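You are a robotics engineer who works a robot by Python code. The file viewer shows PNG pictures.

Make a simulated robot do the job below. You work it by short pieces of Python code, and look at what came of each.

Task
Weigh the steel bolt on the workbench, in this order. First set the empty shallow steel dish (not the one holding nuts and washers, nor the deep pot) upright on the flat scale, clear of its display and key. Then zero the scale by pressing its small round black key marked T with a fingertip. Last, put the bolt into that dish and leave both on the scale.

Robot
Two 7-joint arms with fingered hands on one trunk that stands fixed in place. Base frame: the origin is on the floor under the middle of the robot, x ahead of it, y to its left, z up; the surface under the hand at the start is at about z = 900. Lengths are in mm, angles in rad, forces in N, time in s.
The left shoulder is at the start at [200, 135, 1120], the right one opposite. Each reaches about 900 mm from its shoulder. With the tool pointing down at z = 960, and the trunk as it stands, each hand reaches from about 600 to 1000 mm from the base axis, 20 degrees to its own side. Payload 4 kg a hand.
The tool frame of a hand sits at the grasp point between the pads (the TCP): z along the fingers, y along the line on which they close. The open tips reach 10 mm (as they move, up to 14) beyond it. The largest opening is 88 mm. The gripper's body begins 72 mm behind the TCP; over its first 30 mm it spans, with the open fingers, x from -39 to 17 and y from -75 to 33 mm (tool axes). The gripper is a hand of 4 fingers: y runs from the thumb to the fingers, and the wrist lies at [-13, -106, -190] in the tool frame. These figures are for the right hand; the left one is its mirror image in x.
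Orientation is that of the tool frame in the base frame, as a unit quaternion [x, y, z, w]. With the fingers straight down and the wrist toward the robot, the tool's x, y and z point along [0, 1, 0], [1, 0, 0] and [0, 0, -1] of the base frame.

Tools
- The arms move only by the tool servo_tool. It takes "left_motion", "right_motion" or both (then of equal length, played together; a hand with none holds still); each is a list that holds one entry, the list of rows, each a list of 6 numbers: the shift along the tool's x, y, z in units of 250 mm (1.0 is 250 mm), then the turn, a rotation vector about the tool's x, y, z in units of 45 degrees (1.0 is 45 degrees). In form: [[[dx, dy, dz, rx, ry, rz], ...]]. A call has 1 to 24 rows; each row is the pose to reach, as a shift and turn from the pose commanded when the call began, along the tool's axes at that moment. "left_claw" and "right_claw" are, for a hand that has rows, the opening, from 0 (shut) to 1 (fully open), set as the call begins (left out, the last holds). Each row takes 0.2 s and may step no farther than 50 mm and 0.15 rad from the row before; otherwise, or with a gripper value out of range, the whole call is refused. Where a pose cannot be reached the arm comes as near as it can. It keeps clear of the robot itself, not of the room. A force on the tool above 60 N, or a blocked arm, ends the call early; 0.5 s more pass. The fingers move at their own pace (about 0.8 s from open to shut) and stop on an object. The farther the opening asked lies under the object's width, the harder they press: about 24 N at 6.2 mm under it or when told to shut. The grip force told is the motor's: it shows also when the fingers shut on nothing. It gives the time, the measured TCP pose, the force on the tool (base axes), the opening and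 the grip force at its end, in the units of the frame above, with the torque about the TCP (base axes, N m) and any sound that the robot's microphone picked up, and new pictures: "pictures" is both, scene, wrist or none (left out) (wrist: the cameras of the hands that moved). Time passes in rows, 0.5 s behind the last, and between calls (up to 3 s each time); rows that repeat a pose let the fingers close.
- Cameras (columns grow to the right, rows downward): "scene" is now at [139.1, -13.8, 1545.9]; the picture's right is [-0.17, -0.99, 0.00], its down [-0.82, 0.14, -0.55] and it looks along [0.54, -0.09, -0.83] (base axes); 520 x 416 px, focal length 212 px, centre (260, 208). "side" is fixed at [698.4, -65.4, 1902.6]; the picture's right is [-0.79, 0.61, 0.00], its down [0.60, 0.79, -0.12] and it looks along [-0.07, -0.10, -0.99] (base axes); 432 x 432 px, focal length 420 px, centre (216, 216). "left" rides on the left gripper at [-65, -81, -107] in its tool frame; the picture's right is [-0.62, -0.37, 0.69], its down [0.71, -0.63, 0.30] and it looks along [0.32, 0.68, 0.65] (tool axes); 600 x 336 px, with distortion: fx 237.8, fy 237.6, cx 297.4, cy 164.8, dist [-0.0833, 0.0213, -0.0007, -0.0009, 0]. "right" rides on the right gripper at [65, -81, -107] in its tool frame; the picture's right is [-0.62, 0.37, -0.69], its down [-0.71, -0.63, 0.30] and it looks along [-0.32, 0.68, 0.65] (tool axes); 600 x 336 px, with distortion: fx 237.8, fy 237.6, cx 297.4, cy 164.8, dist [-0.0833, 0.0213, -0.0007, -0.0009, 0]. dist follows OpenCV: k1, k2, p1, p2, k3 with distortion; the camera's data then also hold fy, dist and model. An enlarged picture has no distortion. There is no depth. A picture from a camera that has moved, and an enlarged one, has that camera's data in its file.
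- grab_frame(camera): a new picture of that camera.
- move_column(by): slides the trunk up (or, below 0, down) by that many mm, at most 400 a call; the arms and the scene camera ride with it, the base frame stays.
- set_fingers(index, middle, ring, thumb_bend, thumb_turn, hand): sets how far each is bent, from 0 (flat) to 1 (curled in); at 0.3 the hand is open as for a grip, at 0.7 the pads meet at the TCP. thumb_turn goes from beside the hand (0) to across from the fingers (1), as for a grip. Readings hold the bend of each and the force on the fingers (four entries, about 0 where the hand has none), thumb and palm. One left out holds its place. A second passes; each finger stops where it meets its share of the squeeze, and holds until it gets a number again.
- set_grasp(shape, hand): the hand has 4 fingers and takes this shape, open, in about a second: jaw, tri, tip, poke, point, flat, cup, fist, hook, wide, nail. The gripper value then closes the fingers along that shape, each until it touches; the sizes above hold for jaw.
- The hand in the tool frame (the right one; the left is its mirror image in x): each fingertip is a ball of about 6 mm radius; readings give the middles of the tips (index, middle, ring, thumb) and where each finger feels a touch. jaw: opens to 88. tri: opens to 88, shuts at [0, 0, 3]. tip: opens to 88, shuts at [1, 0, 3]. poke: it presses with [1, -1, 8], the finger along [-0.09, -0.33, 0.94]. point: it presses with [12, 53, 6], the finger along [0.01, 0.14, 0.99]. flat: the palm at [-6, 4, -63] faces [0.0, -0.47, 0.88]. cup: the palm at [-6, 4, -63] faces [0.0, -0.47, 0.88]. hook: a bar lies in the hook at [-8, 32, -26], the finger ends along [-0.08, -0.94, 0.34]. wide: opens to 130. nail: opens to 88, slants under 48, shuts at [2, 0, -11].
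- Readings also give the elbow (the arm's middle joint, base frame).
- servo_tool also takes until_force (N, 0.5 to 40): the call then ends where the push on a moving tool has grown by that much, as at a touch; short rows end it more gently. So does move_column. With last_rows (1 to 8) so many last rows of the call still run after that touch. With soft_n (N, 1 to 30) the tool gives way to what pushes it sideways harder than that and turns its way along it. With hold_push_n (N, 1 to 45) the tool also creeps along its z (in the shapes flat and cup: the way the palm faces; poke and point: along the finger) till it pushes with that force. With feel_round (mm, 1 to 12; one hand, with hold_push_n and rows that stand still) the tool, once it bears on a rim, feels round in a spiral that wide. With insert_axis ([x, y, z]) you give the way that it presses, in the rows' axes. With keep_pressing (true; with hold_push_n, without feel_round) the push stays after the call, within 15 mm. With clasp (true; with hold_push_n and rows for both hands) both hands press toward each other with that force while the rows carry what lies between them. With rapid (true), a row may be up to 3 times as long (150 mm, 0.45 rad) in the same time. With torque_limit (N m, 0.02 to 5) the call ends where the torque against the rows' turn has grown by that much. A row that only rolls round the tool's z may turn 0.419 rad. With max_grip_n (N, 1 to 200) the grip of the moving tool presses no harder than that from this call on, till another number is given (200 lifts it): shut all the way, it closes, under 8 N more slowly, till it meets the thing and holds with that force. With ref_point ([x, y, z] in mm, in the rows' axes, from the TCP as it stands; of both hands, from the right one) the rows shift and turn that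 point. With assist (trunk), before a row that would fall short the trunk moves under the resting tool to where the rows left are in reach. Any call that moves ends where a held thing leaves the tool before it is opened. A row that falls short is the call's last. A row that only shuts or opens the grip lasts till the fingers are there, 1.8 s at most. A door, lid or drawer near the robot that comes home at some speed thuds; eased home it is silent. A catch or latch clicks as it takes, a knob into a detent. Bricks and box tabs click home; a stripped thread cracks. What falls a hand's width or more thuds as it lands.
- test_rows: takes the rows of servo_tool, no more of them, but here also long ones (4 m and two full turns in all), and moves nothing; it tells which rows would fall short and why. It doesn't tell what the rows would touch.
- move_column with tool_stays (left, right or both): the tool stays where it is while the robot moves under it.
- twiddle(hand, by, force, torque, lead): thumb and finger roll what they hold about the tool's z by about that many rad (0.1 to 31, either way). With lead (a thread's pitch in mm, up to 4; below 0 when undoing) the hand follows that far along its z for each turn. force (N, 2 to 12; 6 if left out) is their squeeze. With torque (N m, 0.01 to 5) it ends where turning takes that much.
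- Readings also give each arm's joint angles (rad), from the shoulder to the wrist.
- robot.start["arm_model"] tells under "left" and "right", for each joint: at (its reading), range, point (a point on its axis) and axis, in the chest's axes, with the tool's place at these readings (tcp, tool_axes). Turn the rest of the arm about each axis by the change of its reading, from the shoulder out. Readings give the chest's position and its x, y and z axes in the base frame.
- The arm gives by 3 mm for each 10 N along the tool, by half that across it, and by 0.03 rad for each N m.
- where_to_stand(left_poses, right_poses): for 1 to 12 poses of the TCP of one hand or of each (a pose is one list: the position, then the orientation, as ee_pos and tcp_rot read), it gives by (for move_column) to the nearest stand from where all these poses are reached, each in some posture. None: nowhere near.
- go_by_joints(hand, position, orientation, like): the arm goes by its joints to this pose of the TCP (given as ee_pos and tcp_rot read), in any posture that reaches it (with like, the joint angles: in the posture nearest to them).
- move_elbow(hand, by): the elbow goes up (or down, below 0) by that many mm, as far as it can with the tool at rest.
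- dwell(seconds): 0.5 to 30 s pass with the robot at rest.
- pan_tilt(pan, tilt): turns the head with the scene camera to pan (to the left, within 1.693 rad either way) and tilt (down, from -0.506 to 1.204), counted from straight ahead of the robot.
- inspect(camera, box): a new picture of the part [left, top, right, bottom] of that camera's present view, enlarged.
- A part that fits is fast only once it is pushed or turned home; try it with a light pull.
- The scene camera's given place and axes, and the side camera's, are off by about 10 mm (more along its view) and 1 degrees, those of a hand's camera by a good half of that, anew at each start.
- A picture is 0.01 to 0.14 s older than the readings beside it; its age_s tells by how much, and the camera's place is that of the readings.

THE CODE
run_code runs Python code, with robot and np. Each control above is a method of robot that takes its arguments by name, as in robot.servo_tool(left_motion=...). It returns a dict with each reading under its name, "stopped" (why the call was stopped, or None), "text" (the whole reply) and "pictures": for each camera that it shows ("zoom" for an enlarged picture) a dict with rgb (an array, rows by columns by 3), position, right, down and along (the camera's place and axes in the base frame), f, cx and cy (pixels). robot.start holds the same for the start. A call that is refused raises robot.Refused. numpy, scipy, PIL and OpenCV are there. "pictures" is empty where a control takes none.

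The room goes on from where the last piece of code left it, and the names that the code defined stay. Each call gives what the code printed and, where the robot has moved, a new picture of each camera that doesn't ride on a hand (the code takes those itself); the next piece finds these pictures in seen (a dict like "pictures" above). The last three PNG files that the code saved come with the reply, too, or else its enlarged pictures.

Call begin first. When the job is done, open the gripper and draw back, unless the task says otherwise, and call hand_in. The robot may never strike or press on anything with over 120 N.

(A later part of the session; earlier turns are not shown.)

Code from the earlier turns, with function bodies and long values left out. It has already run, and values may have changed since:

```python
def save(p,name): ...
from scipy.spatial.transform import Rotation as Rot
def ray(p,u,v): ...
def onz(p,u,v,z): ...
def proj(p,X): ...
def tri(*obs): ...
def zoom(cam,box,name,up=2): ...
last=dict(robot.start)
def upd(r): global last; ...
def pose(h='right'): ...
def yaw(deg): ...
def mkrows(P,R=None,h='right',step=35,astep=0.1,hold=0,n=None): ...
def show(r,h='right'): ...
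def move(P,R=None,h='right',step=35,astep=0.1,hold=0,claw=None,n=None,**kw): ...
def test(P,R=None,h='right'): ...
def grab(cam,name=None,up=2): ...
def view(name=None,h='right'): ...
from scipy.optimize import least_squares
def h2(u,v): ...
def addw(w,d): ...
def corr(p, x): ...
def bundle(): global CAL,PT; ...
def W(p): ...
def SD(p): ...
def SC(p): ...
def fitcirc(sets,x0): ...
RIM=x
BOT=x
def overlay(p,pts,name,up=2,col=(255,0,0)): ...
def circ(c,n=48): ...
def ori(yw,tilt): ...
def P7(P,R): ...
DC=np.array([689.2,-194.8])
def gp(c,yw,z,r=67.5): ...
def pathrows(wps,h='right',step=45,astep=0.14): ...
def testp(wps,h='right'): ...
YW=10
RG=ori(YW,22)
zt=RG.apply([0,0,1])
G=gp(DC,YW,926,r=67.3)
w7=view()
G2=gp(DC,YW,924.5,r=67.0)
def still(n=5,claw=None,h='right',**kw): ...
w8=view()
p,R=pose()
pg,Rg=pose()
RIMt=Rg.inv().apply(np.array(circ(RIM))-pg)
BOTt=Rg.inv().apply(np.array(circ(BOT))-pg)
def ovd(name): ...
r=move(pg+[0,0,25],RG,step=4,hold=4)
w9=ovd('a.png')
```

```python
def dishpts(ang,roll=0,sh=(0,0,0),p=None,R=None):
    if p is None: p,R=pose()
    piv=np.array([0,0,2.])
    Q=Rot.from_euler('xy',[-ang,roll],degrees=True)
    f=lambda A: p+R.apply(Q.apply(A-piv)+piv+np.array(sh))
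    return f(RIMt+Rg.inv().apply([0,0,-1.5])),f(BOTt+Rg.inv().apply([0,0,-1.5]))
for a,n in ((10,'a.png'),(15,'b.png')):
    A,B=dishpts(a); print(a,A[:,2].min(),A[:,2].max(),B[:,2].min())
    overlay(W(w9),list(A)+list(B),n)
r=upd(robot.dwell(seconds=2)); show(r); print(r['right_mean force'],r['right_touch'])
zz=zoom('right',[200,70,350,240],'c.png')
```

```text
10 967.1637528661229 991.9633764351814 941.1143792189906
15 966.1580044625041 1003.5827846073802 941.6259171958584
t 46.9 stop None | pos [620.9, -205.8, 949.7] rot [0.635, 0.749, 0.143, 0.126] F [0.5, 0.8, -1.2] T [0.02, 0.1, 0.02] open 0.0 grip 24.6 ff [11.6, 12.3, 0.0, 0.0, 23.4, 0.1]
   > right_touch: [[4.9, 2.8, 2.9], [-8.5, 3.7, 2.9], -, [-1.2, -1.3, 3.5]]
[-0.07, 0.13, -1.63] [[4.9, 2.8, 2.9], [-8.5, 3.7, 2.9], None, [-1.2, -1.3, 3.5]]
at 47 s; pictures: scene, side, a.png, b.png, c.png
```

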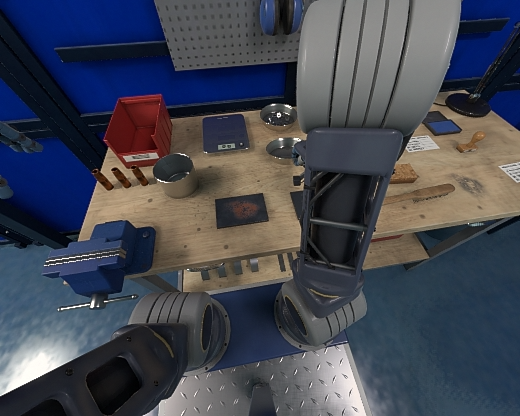

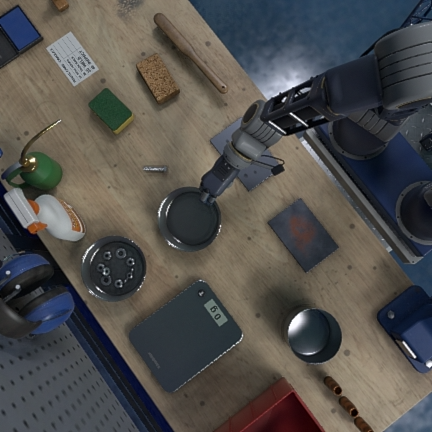

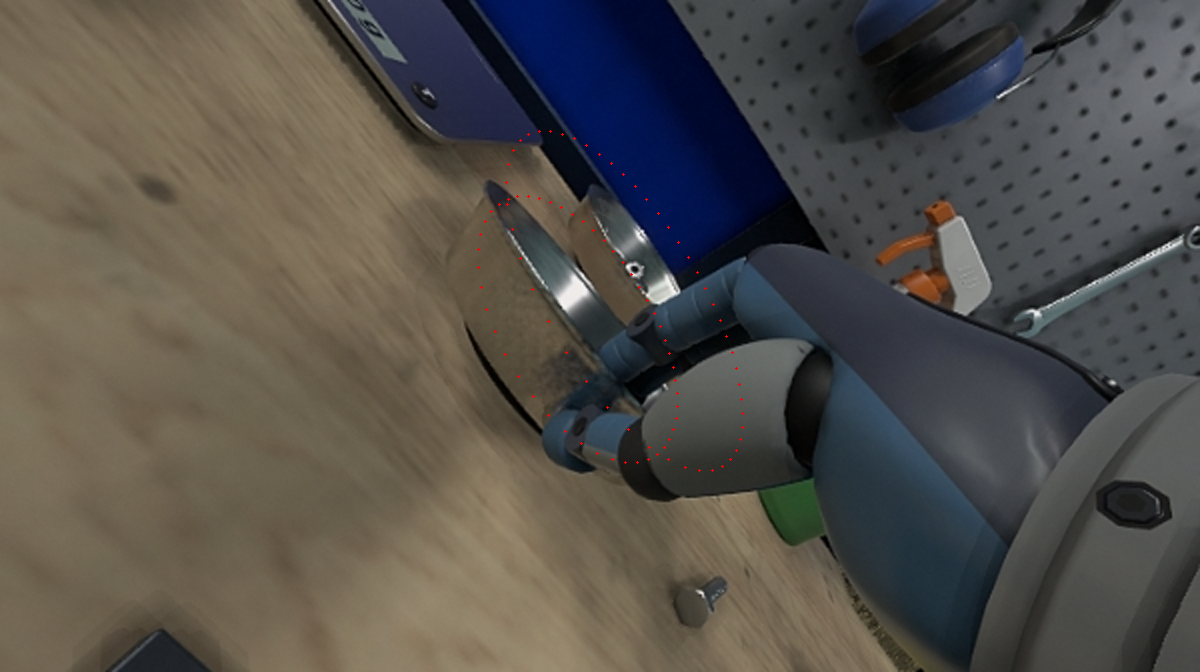

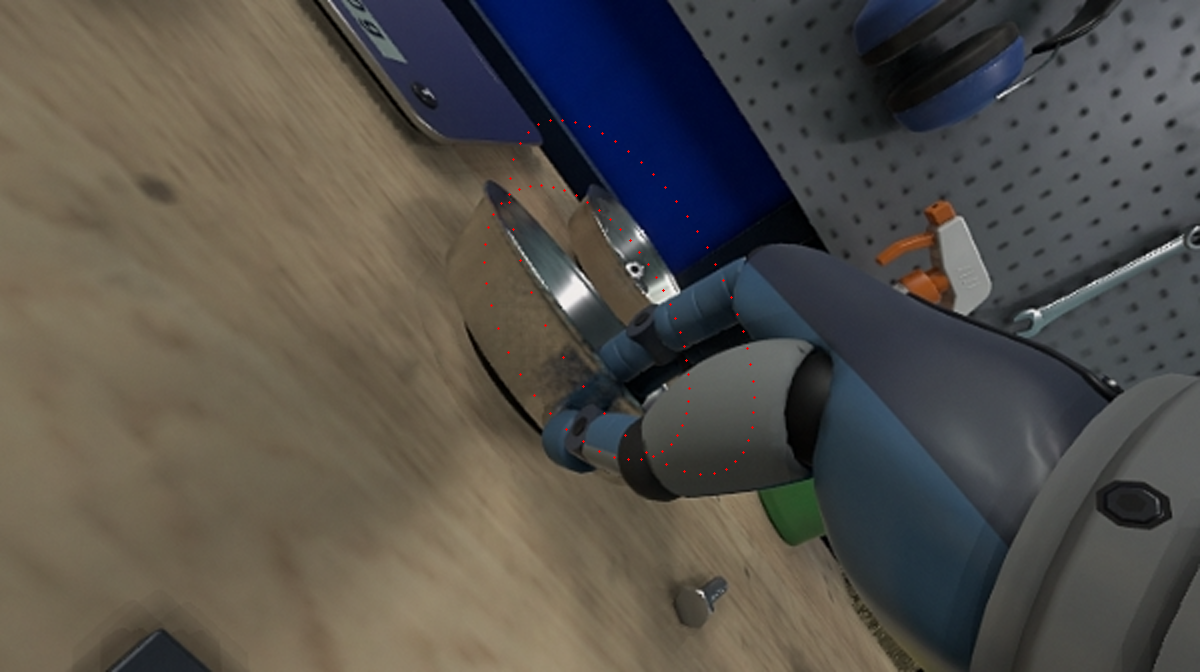

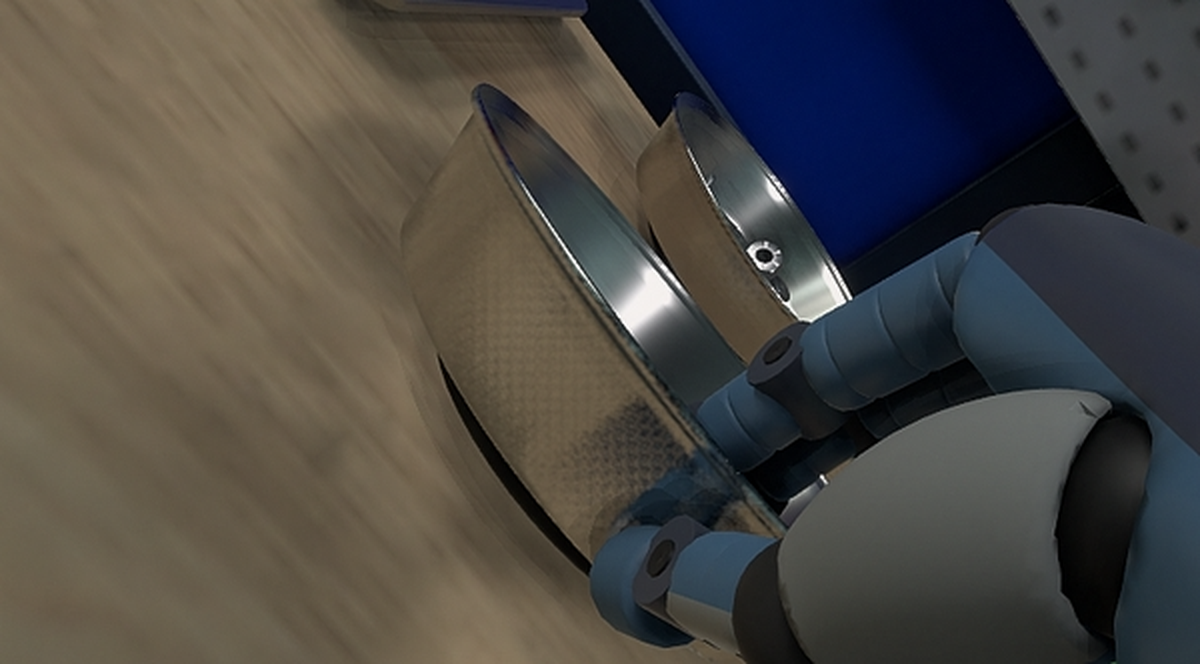

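```python
def dishpts(ang,roll=0,sh=(0,0,0),p=None,R=None):
    if p is None: p,R=pose()
    piv=np.array([0,0,2.])
    Q=Rot.from_euler('xy',[ang,roll],degrees=True)
    f=lambda A: p+R.apply(Q.apply(A-piv)+piv+np.array(sh))
    RI=Rg.inv().apply(np.array(circ(RIM,360))+[0,0,-2.5]-pg); BO=Rg.inv().apply(np.array(circ(BOT,360))+[0,0,-2.5]-pg)
    return f(RI),f(BO)
def fittilt(cam,pts):
    def res(x):
        A,B=dishpts(x[0],x[1],x[2:5]); U=np.array([proj(cam,a) for a in A])
        o=[]
        for q in pts:
            d=np.linalg.norm(U-q,axis=1); i=d.argmin(); t=U[(i+1)%360]-U[i-1]; t/=np.linalg.norm(t)
            o.append(np.cross(t,q-U[i])/2)
        return o+list(x[2:5]/2)+[x[1]/4]
    s=least_squares(res,[10,0,0,0,0.],diff_step=None); return s.x,np.array(s.fun)
x,f=fittilt(W(zz),np.array([(482,84),(540,138),(620,216),(700,308),(742,364),(505,165),(560,255),(640,365),(720,465),(780,530)],float)); print(x,f)
A,B=dishpts(x[0],x[1],x[2:5]); print(A[:,2].min(),A[:,2].max(),B[:,2].min(),B[:,2].max())
overlay(W(zz),list(A[::4])+list(B[::4]),'a.png',up=1)
```

```text
[13.39  0.91 -2.07  0.65 -1.21] [ 0.7  -2.45 -0.03  1.06  0.35 -1.49 -0.06  0.37  0.79 -0.16 -1.04  0.32 -0.6   0.23]
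935.2273557204271 970.3686745637536 910.4103400808108 939.9940574437735
at 47 s; pictures: a.png
```

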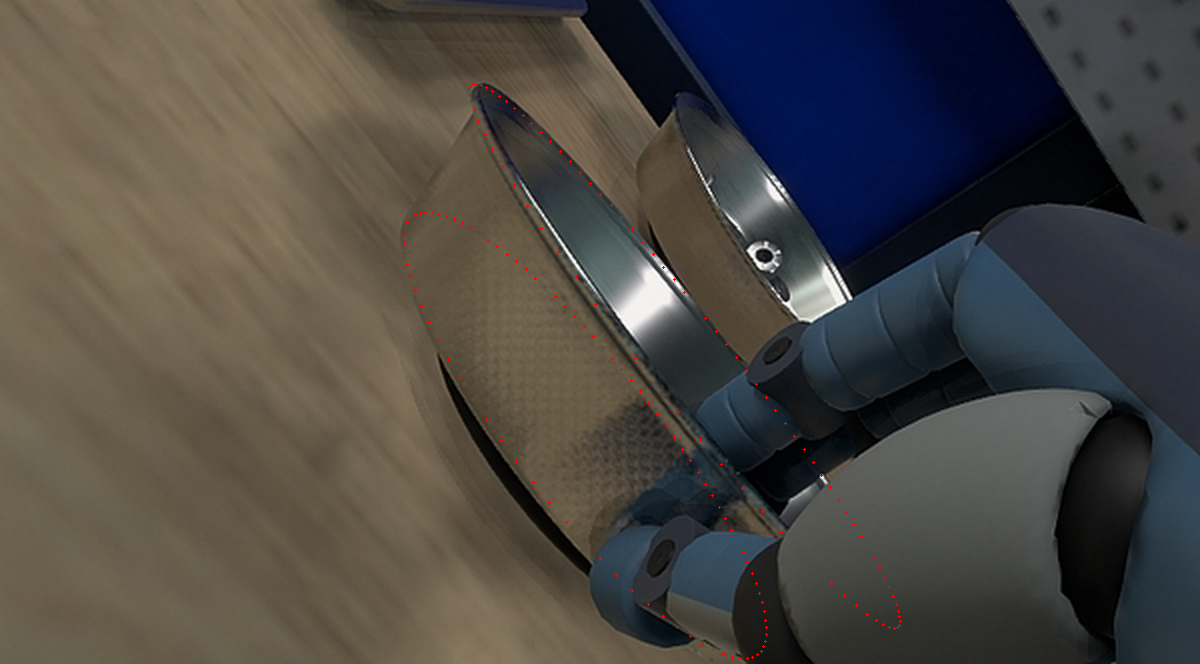

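```python
p,R=pose()
r=move([622,-206,965],RG,step=3,hold=4)
r=upd(robot.dwell(seconds=2)); show(r); print(r['right_mean force'],r['right_touch'],r['right_fingertips'])
zz=zoom('right',[200,70,350,240],'c.png')
A,B=dishpts(x[0],x[1],x[2:5]); print(A[:,2].min(),A[:,2].max(),B[:,2].min(),B[:,2].max())
overlay(W(zz),list(A[::4])+list(B[::4]),'c.png',up=1)
```

```text
t 49.3 stop None | pos [623.3, -207.6, 964.5] rot [0.631, 0.752, 0.146, 0.123] F [0.0, 1.1, -1.7] T [0.02, 0.03, 0.0] open 0.0 grip 24.2 ff [7.3, 15.7, 0.0, 0.0, 22.7, 0.0]
   > right_touch: [[7.8, 1.5, 1.2], [-8.9, 4.4, 2.8], -, [-3.8, -0.8, 3.0]]
t 51.3 stop None | pos [623.3, -207.5, 964.2] rot [0.632, 0.752, 0.145, 0.123] F [-0.8, -0.3, -2.0] T [-0.02, 0.12, 0.02] open 0.0 grip 24.0 ff [9.5, 16.4, 0.0, 0.0, 26.3, 0.0]
   > right_touch: [[9.1, 1.0, 1.8], [-9.1, 4.5, 3.1], -, [-1.5, -0.6, 3.2]]
[-0.43, 0.04, -1.83] [[9.1, 1.0, 1.8], [-9.1, 4.5, 3.1], None, [-1.5, -0.6, 3.2]] [[9.3, 5.3, 2.5], [-8.2, 7.7, 3.5], [-20.4, -3.8, -55.2], [-3.5, -3.7, 1.3]]
949.5715912690853 984.8642874014196 924.7735747672114 954.4847290927179
at 51 s; pictures: scene, side, c.png
```

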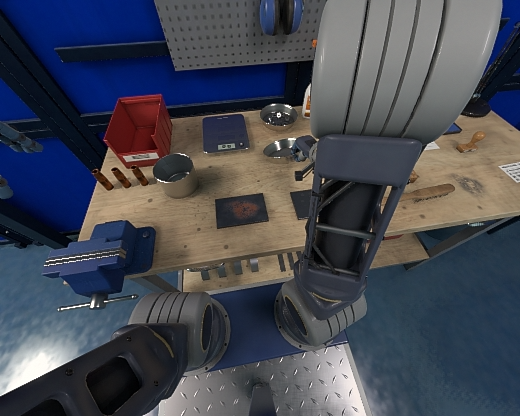

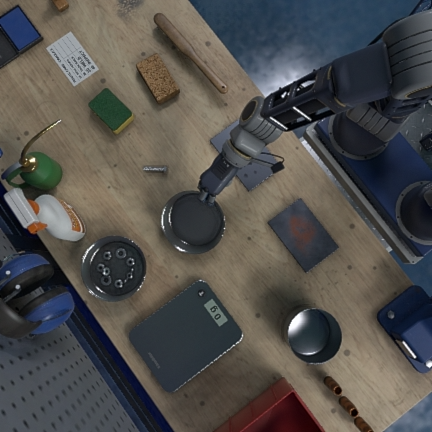

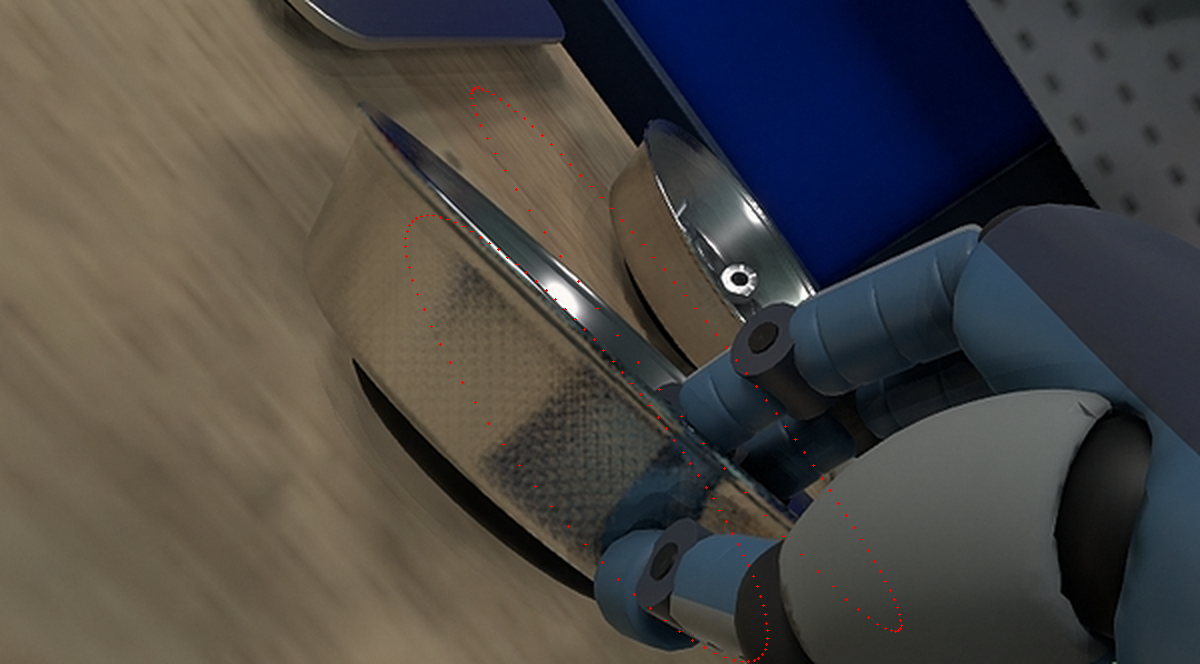

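```python
def dishpts(ang,roll=0,sh=(0,0,0),yw=0,p=None,R=None,extra=False):
    if p is None: p,R=pose()
    piv=np.array([0,0,2.])
    Q=Rot.from_euler('xyz',[ang,roll,yw],degrees=True)
    f=lambda A: p+R.apply(Q.apply(A-piv)+piv+np.array(sh))
    RI=Rg.inv().apply(np.array(circ(RIM,360))+[0,0,-2.5]-pg); BO=Rg.inv().apply(np.array(circ(BOT,360))+[0,0,-2.5]-pg)
    FO=Rg.inv().apply(np.array(circ([DC[0],DC[1],901,48],360))-pg)
    return (f(RI),f(BO),f(FO)) if extra else (f(RI),f(BO))
def fittilt(sets,x0=(20,0,0,0,0,0.)):
    def res(x):
        A,B=dishpts(x[0],x[1],x[2:5],x[5]); o=[]
        for cam,pts,which,sg in sets:
            Z=A if which=='rim' else B
            D=Z-cam['position']; U=np.c_[D@cam['right'],D@cam['down']]/(D@cam['along'])[:,None]*cam['f']+[cam['cx'],cam['cy']]
            for q in np.array(pts,float):
                d=np.linalg.norm(U-q,axis=1); i=d.argmin(); t=U[(i+1)%360]-U[i-1]; t/=np.linalg.norm(t); e=q-U[i]
                o.append((t[0]*e[1]-t[1]*e[0])/sg)
        return o+list(x[2:5]/3)+[x[1]/20,x[5]/20]
    s=least_squares(res,x0); return s.x,np.array(s.fun)
x,f=fittilt([(W(zz),[(359,103),(440,160),(560,262),(680,372),(420,185),(520,275),(640,385),(780,520)],'rim',2),(W(zz),[(303,262),(355,358),(450,465),(590,575)],'bot',4)]); print(x,f)
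A,B,F=dishpts(x[0],x[1],x[2:5],x[5],extra=True); print(A[:,2].min(),A[:,2].max(),B[:,2].min(),B[:,2].max(),F[:,2].min(),A.mean(0))
r=upd(robot.dwell(seconds=4)); show(r); print(r['right_mean force'],r['right_touch'],r['right_fingertips'])
zz=zoom('right',[200,70,350,240],'c.png')
overlay(W(zz),list(A[::4])+list(B[::4])+list(F[::4]),'c.png',up=1)
ss=zoom('side',[145,170,245,270],'a.png')
overlay(SD(ss),list(A[::4])+list(B[::4]),'a.png',up=1)
```

```text
[21.95  1.31 -0.46 -3.57 -5.18 -9.96] [-0.87  0.14  0.59  0.54  1.32 -1.84 -2.5   2.27  0.37  0.68  1.44 -0.14 -0.15 -1.19 -1.73  0.07 -0.5 ]
929.794618243039 987.3349787899372 908.1696258048499 956.6099752115332 901.9383428203133 [ 684.5  -186.35  958.56]
t 55.3 stop None | pos [622.8, -207.5, 966.0] rot [0.631, 0.751, 0.146, 0.128] F [1.0, -1.7, 0.5] T [-0.24, -0.11, 0.06] open 0.0 grip 24.0 ff [31.8, 0.1, 0.0, 0.0, 30.1, 0.1]
   > right_touch: [[10.8, 1.4, 0.7], -, -, [15.0, 13.9, -5.0]]
[0.93, -0.71, -0.58] [[10.8, 1.4, 0.7], None, None, [15.0, 13.9, -5.0]] [[6.7, -2.3, 1.7], [-8.2, -7.7, -4.9], [-20.4, -3.8, -55.2], [18.8, 14.5, -6.9]]
at 55 s; pictures: scene, side, c.png, a.png
```

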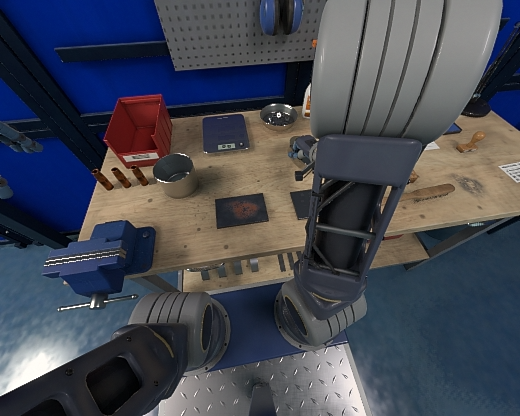

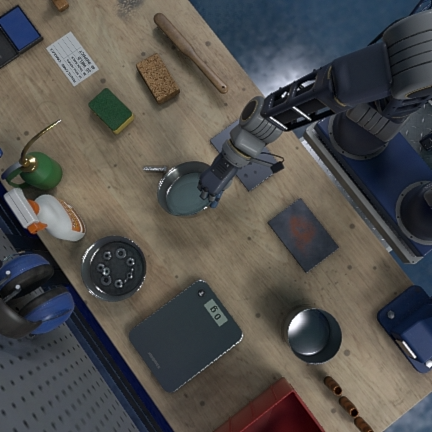

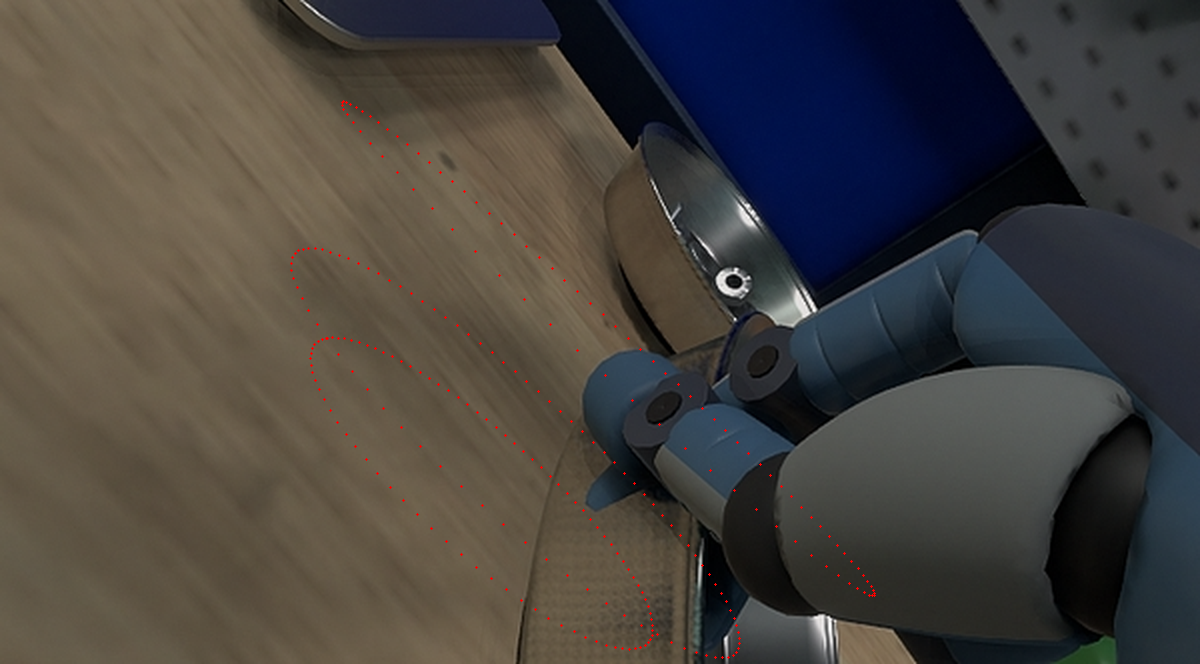

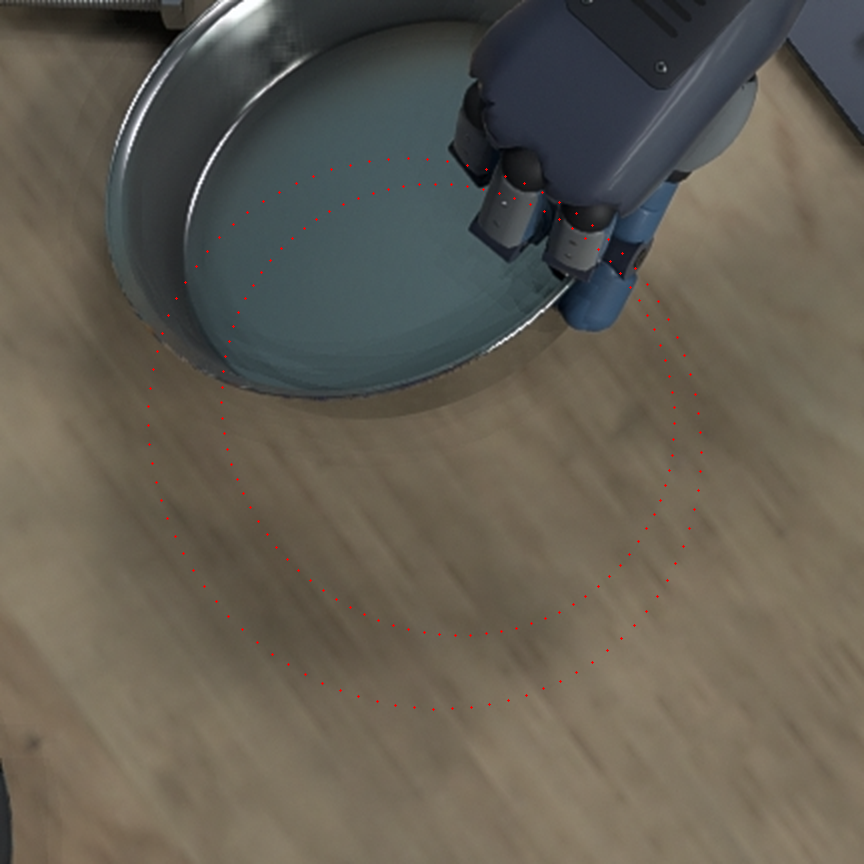

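```python
ss=zoom('side',[130,135,240,245],'a.png')
w10=view('b.png')
zl=zoom('scene',[270,115,350,185],'c.png')
```

```text
at 55 s; pictures: a.png, b.png, c.png
```

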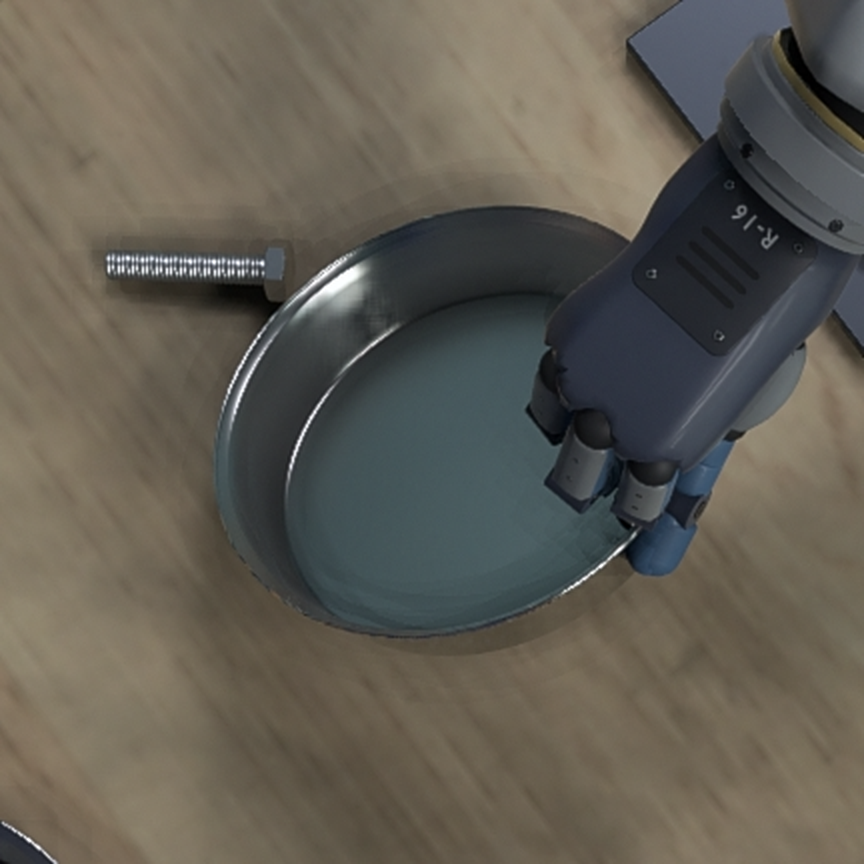

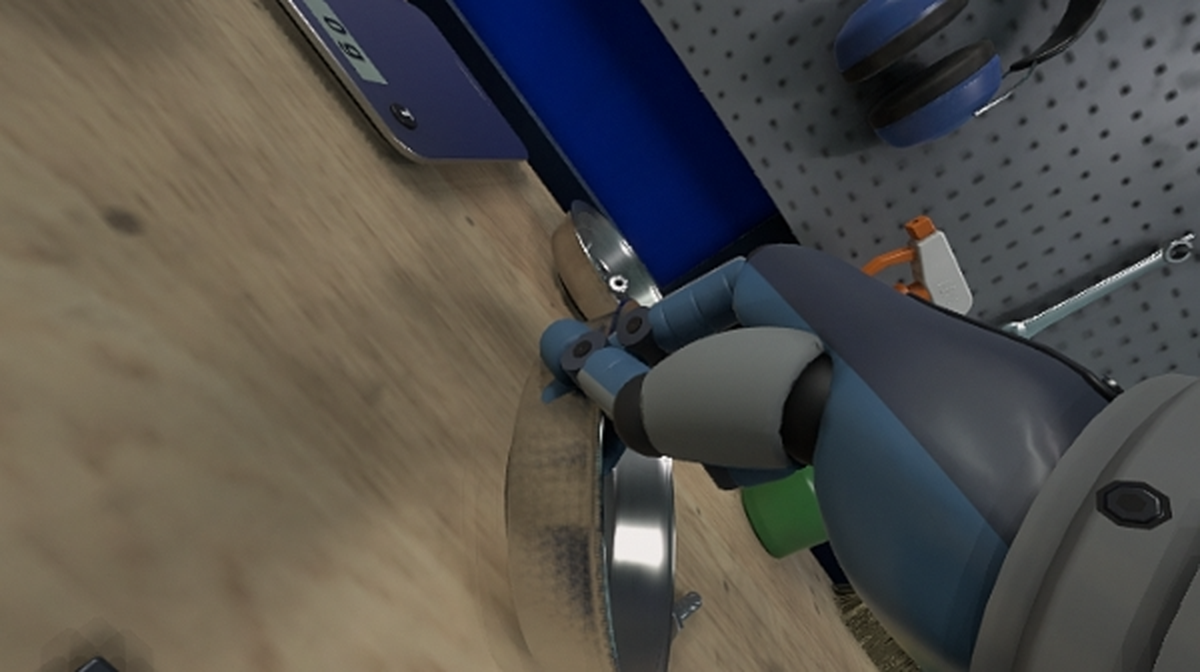

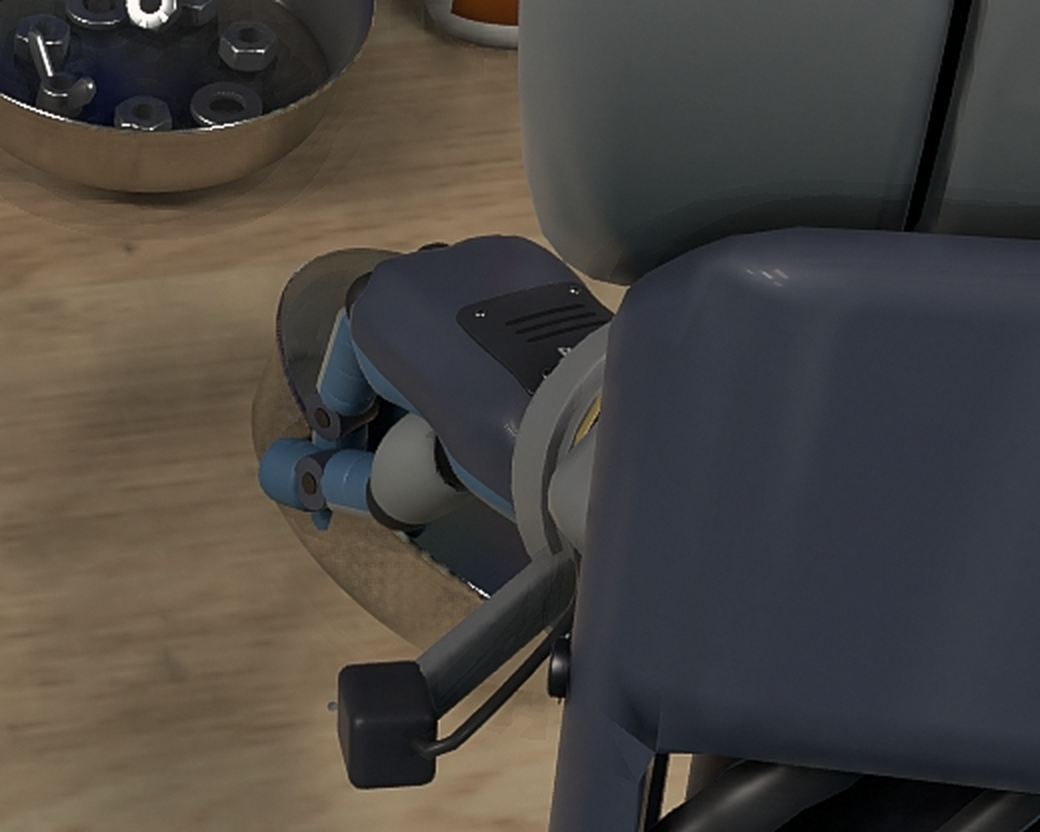

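```python
tt=np.linspace(0,2*np.pi,360,endpoint=False)
def ring(rad,z): return np.c_[rad*np.cos(tt),rad*np.sin(tt),np.full(360,z)]
def dishfree(x):
    Q=Rot.from_rotvec([x[3],x[4],0])
    return [x[:3]+Q.apply(ring(*a)) for a in ((74.1,41.5),(62.4,13),(48,0))]
def pj(cam,Z):
    if cam.get('dist') is not None: return np.array([proj(cam,z) for z in Z])
    D=Z-cam['position']; return np.c_[D@cam['right'],D@cam['down']]/(D@cam['along'])[:,None]*cam['f']+[cam['cx'],cam['cy']]
def fitfree(sets,x0):
    def res(x):
        C=dishfree(x); o=[]
        for cam,pts,k,sg in sets:
            U=pj(cam,C[k])
            for q in np.array(pts,float):
                i=np.linalg.norm(U-q,axis=1).argmin(); t=U[(i+1)%360]-U[i-1]; t/=np.linalg.norm(t); e=q-U[i]
                o.append((t[0]*e[1]-t[1]*e[0])/sg)
        return o
    s=least_squares(res,x0,x_scale=[1,1,1,.01,.01]); return s.x,np.array(s.fun)
xd,f=fitfree([(SD(ss),[(215,480),(300,291),(500,206),(620,235),(410,636),(560,594),(260,580)],0,3),(SD(ss),[(286,490),(340,375),(520,294),(400,325)],1,3),
              (W(w10),[h2(*q) for q in [(600,430),(605,550),(612,660),(674,520),(672,620)]],0,1),(W(w10),[h2(*q) for q in [(505,500),(515,620),(520,410)]],1,1.5)],[660,-240,925,0.5,0.2])
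print(xd,np.degrees(np.hypot(*xd[3:])),f)
C=dishfree(xd)
for c in C: print(c[c[:,2].argmin()],c[:,2].max())
overlay(SD(ss),list(C[0][::4])+list(C[1][::4])+list(C[2][::4]),'a.png',up=1)
overlay(W(w10),list(C[0][::4])+list(C[1][::4])+list(C[2][::4]),'b.png')
p,R=pose(); print([p+R.apply(t) for t in last['right_fingertips']])
```

```text
[ 645.41 -241.25  906.24    0.56    0.29] 36.34844936851877 [  5.25   3.33  -4.03   6.84  -3.8   10.98  -3.59  11.32   7.3   -7.45   2.32  -1.48  -5.25 -10.28 -14.41  -8.1   11.17  11.3    4.96]
[ 683.69 -316.33  895.75] 983.5825734262708
[ 671.72 -292.9   879.73] 953.6933773576826
[ 662.95 -275.7   877.79] 934.6880329760829
[array([ 620.2 , -201.17,  963.5 ]), array([ 615.34, -217.1 ,  967.66]), array([ 602.04, -231.4 , 1015.75]), array([ 630.19, -187.04,  977.75])]
at 55 s; pictures: a.png, b.png
```

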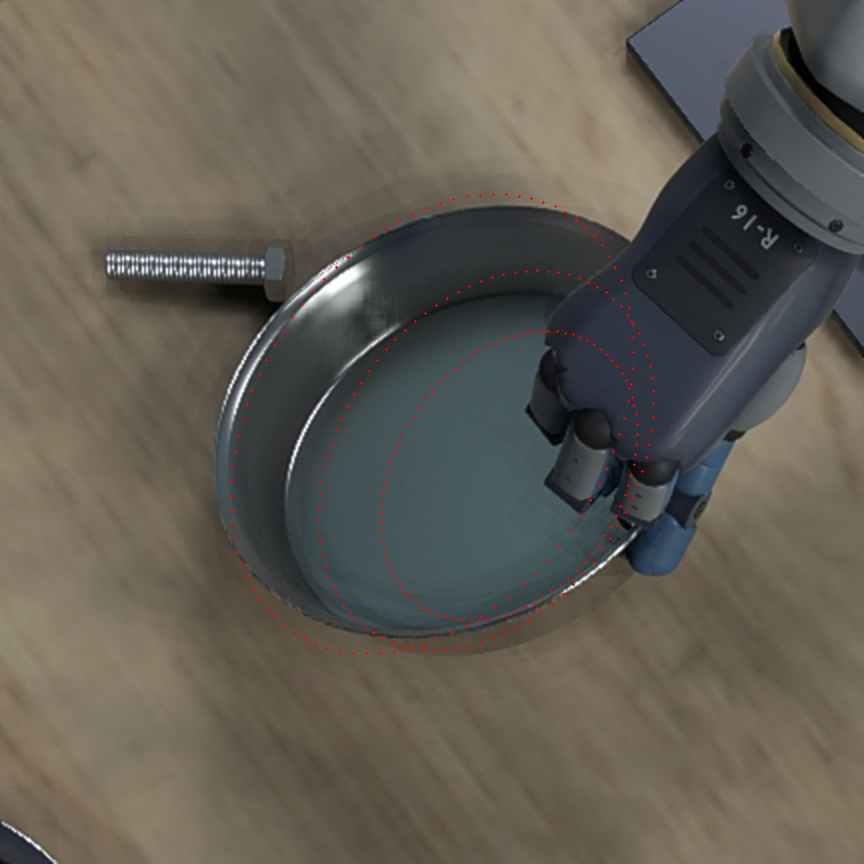

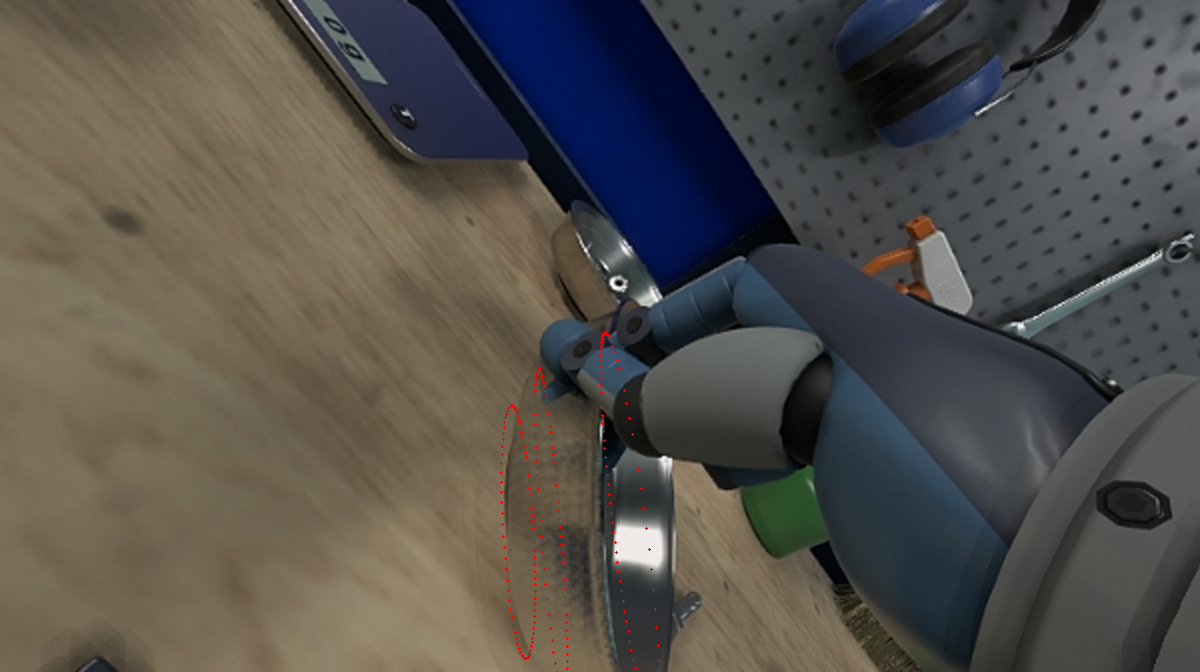

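```python
sets=[(SD(ss),[(215,480),(300,291),(500,206),(620,235),(410,636),(560,594),(260,580)],0,3),(SD(ss),[(286,490),(340,375),(520,294),(400,325)],1,3),
              (W(w10),[h2(*q) for q in [(600,430),(605,550),(612,660),(674,520),(672,620)]],0,1),(W(w10),[h2(*q) for q in [(505,500),(515,620),(520,410)]],1,1.5)]
def pj(cam,Z):
    D=Z-cam['position']; xy=np.c_[D@cam['right'],D@cam['down']]/(D@cam['along'])[:,None]
    if cam.get('dist') is not None:
        k1,k2=cam['dist'][:2]; r2=(xy**2).sum(1)[:,None]; xy=xy*(1+k1*r2+k2*r2*r2)
    return xy*cam['f']+[cam['cx'],cam['cy']]
best=[]
for z in (920,930,940):
  for a in (0.3,0.45):
    for b in (0.1,0.25):
        xd,f=fitfree(sets,[650,-240,z,a,b]); best.append(((f**2).sum(),xd,f))
best.sort(key=lambda t:t[0]); _,xd,f=best[0]
print(xd,np.degrees(np.hypot(*xd[3:])),f)
C=dishfree(xd)
for c in C: print(c[c[:,2].argmin()],c[:,2].max())
overlay(SD(ss),list(C[0][::4])+list(C[1][::4])+list(C[2][::4]),'a.png',up=1)
overlay(W(w10),list(C[0][::4])+list(C[1][::4])+list(C[2][::4]),'b.png')
```

```text
[ 650.96 -236.36  922.88    0.47   -0.03] 27.223879532549432 [-0.01 -0.42 -0.2  -0.33  0.07  0.42  0.04  0.43  0.52 -0.64  0.89 -0.08 -2.12  0.37  0.17  0.25  1.61  2.3  -0.08]
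[ 645.08 -321.03  925.89] 993.6829124408888
[ 646.67 -297.64  905.9 ] 962.9876423625814
[ 647.96 -278.93  900.92] 944.8402177483691
at 55 s; pictures: a.png, b.png
```

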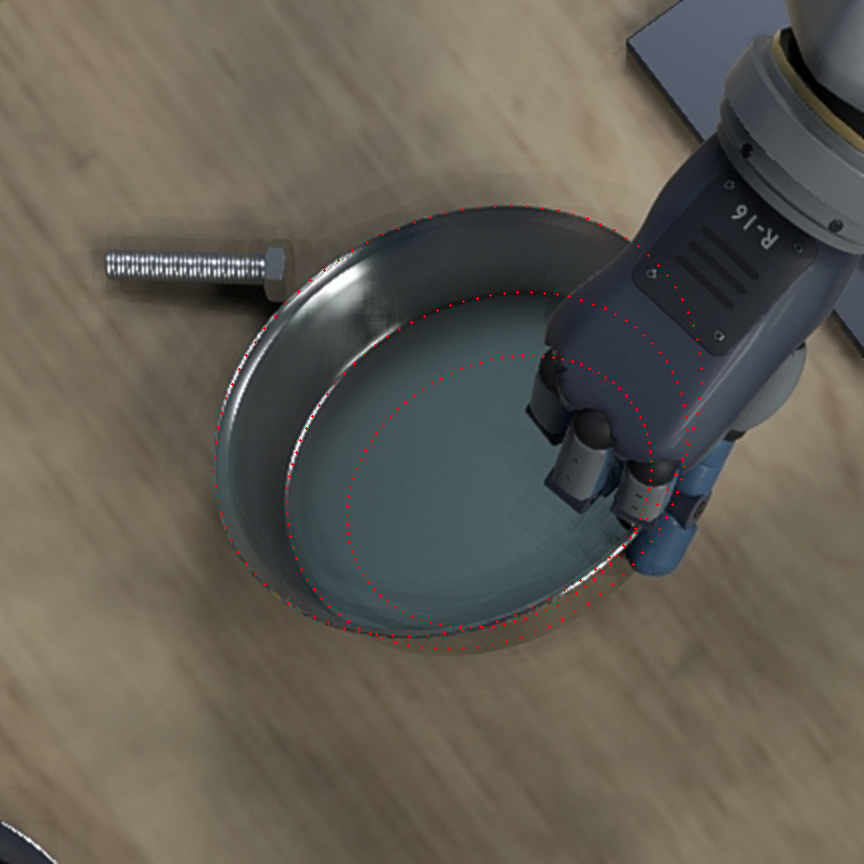

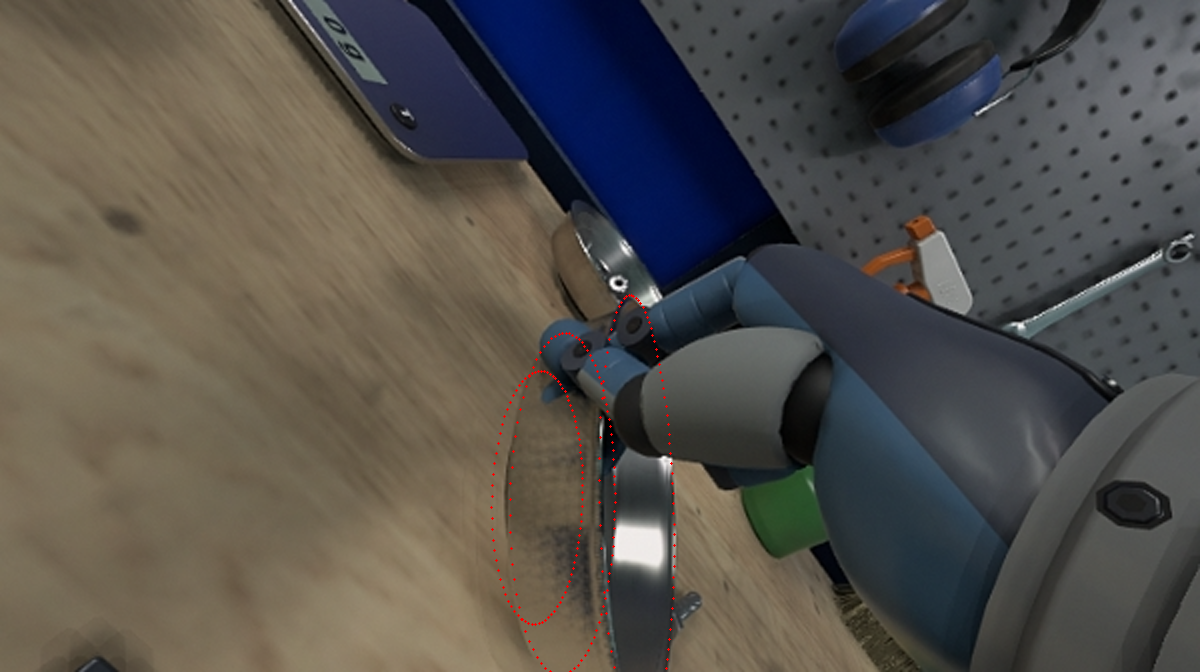

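```python
p0,R0=pose(); piv=np.array([648,-276,901.]); gpt=np.array([624,-196,968.])
wps=[]
for k in range(1,13):
    a=-np.radians(25)*k/12
    g=piv+Rot.from_rotvec([a,0,0]).apply(gpt-piv)
    Q=Rot.from_rotvec([a*0.4,0,0])
    wps.append((g+Q.apply(p0-gpt),Q*R0))
print(wps[-1][0]); testp(wps)
rows=pathrows(wps); print(len(rows))
r=upd(robot.servo_tool(right_motion=[rows+[rows[-1]]],until_force=6)); show(r); print(r['right_fingertips'])
ss=zoom('side',[130,145,240,255],'a.png')
w10=view('b.png')
```

```text
[ 622.8  -186.85  927.94]
every row is in reach
right fingertips at the last pose, as now bent (base frame): [[621.0, -180.0, 924.0], [616.0, -196.0, 929.0], [603.0, -202.0, 980.0], [630.0, -163.0, 935.0]]
12
t 57.6 stop stopped in row 9 (right hand): the force on the tool changed by as much as was asked; the commanded pose now lies on the row's line, as far along as the tool got | pos [625.1, -193.8, 948.7] rot [0.616, 0.763, 0.103, 0.169] F [1.0, 0.3, 3.5] T [-0.42, -0.18, 0.1] open 0.0 grip 24.1 ff [32.6, 0.0, 0.1, 0.1, 31.8, 0.0]
   > right_touch: [[10.1, -0.5, 1.5], -, -, [11.1, 1.5, -19.8]]
   > stopped in row 9 (right hand): the force on the tool changed by as much as was asked; the commanded pose now lies on the row's line, as far along as the tool got
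[[6.8, -3.7, 0.0], [-8.2, -7.7, -4.9], [-20.4, -3.8, -55.2], [19.9, 13.0, -5.8]]
at 58 s; pictures: scene, side, a.png, b.png
```

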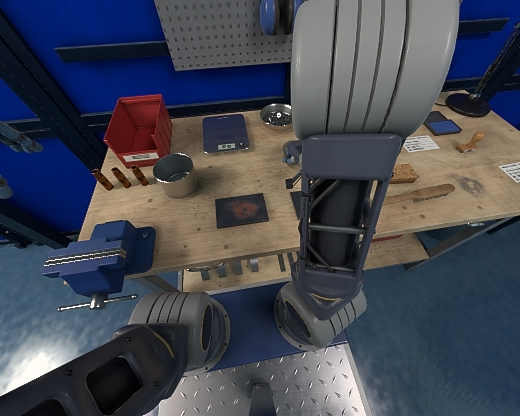

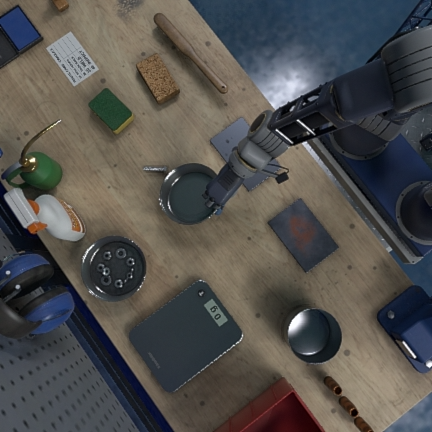

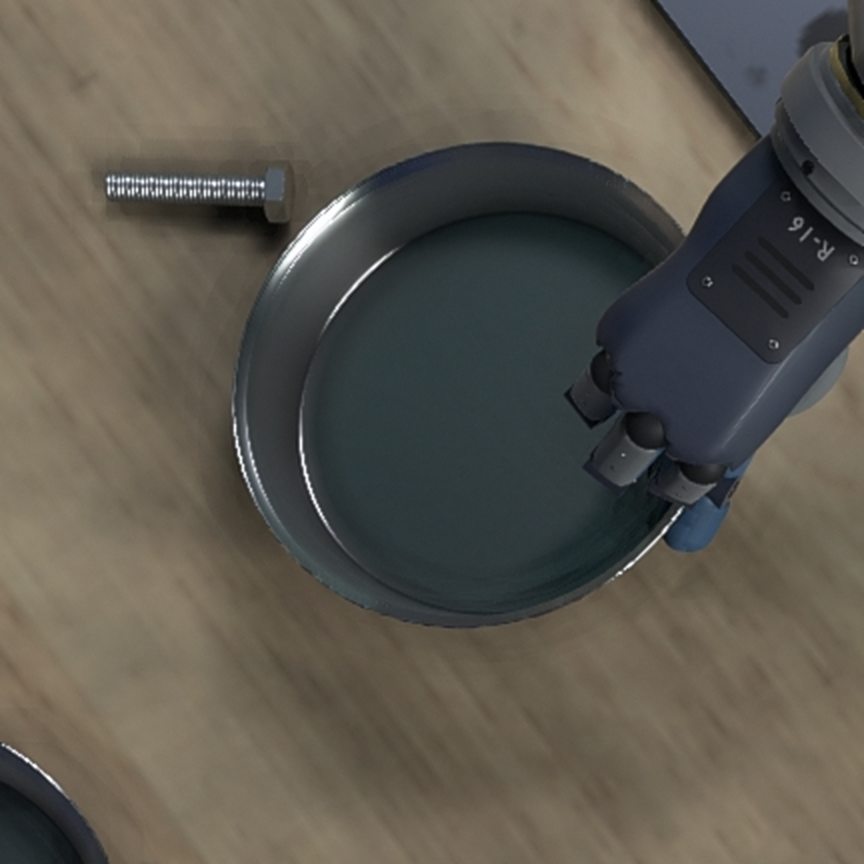

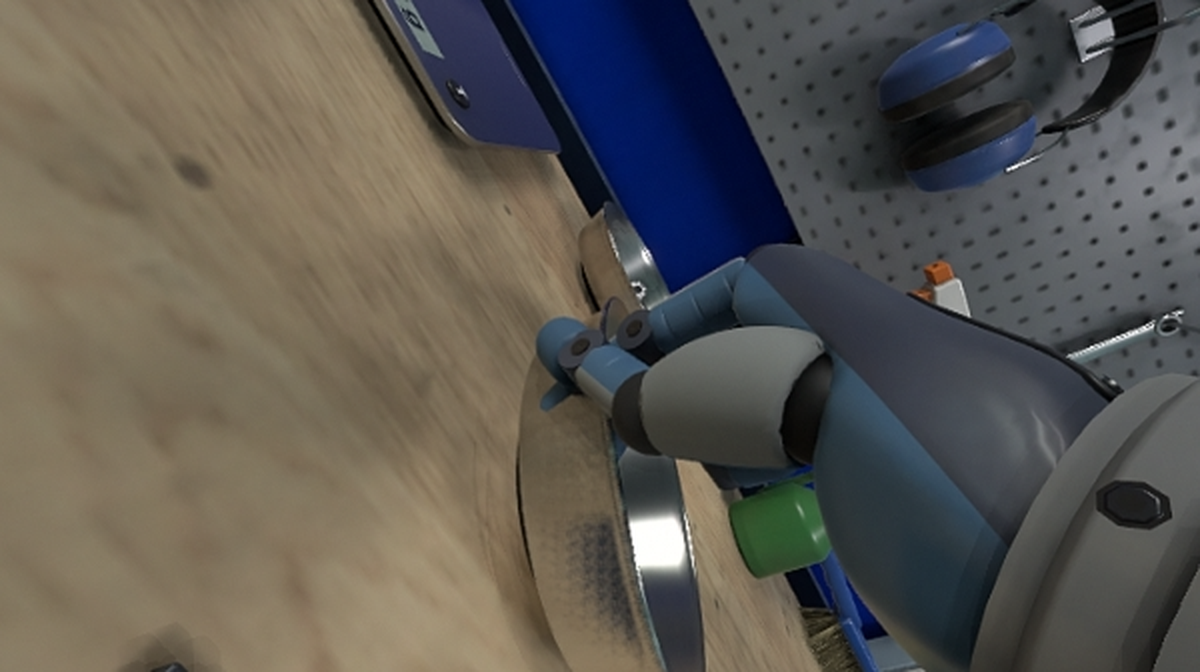

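```python
sets=[(SD(ss),[(232,415),(300,236),(497,142),(650,200),(455,628),(620,577),(290,555)],0,3),(SD(ss),[(299,420),(365,275),(520,211),(330,530),(470,608)],1,3),
              (W(w10),[h2(*q) for q in [(612,430),(630,550),(660,660),(689,520),(702,620)]],0,1.5),(W(w10),[h2(*q) for q in [(520,480),(540,600),(526,390)]],1,2)]
def multi(sets,c):
    best=[]
    for z in (905,915,925):
      for a in (0.1,0.3):
        for b in (-0.1,0.1):
            xd,f=fitfree(sets,[c[0],c[1],z,a,b]); best.append(((f**2).sum(),xd,f))
    best.sort(key=lambda t:t[0]); return best[0][1:]
xd,f=multi(sets,(650,-235))
print(xd[:3],np.degrees(xd[3:]),f)
C=dishfree(xd)
for c in C: print(c[c[:,2].argmin()],c[:,2].max())
overlay(SD(ss),list(C[0][::4])+list(C[1][::4])+list(C[2][::4]),'a.png',up=1)
```

```text
[ 649.62 -232.74  912.82] [12.4   3.68] [ 0.39 -0.73  0.08 -0.78  0.11  0.92  0.2   0.28  0.23  0.67  0.15 -0.91 -1.45 -0.14  0.09  0.39 -0.14  0.95  1.75 -0.22]
[ 673.39 -310.7   936.68] 969.863097947987
[ 668.24 -293.68  911.52] 939.4669303628375
[ 663.3  -277.47  902.08] 923.5725271327389
at 58 s; pictures: a.png
```

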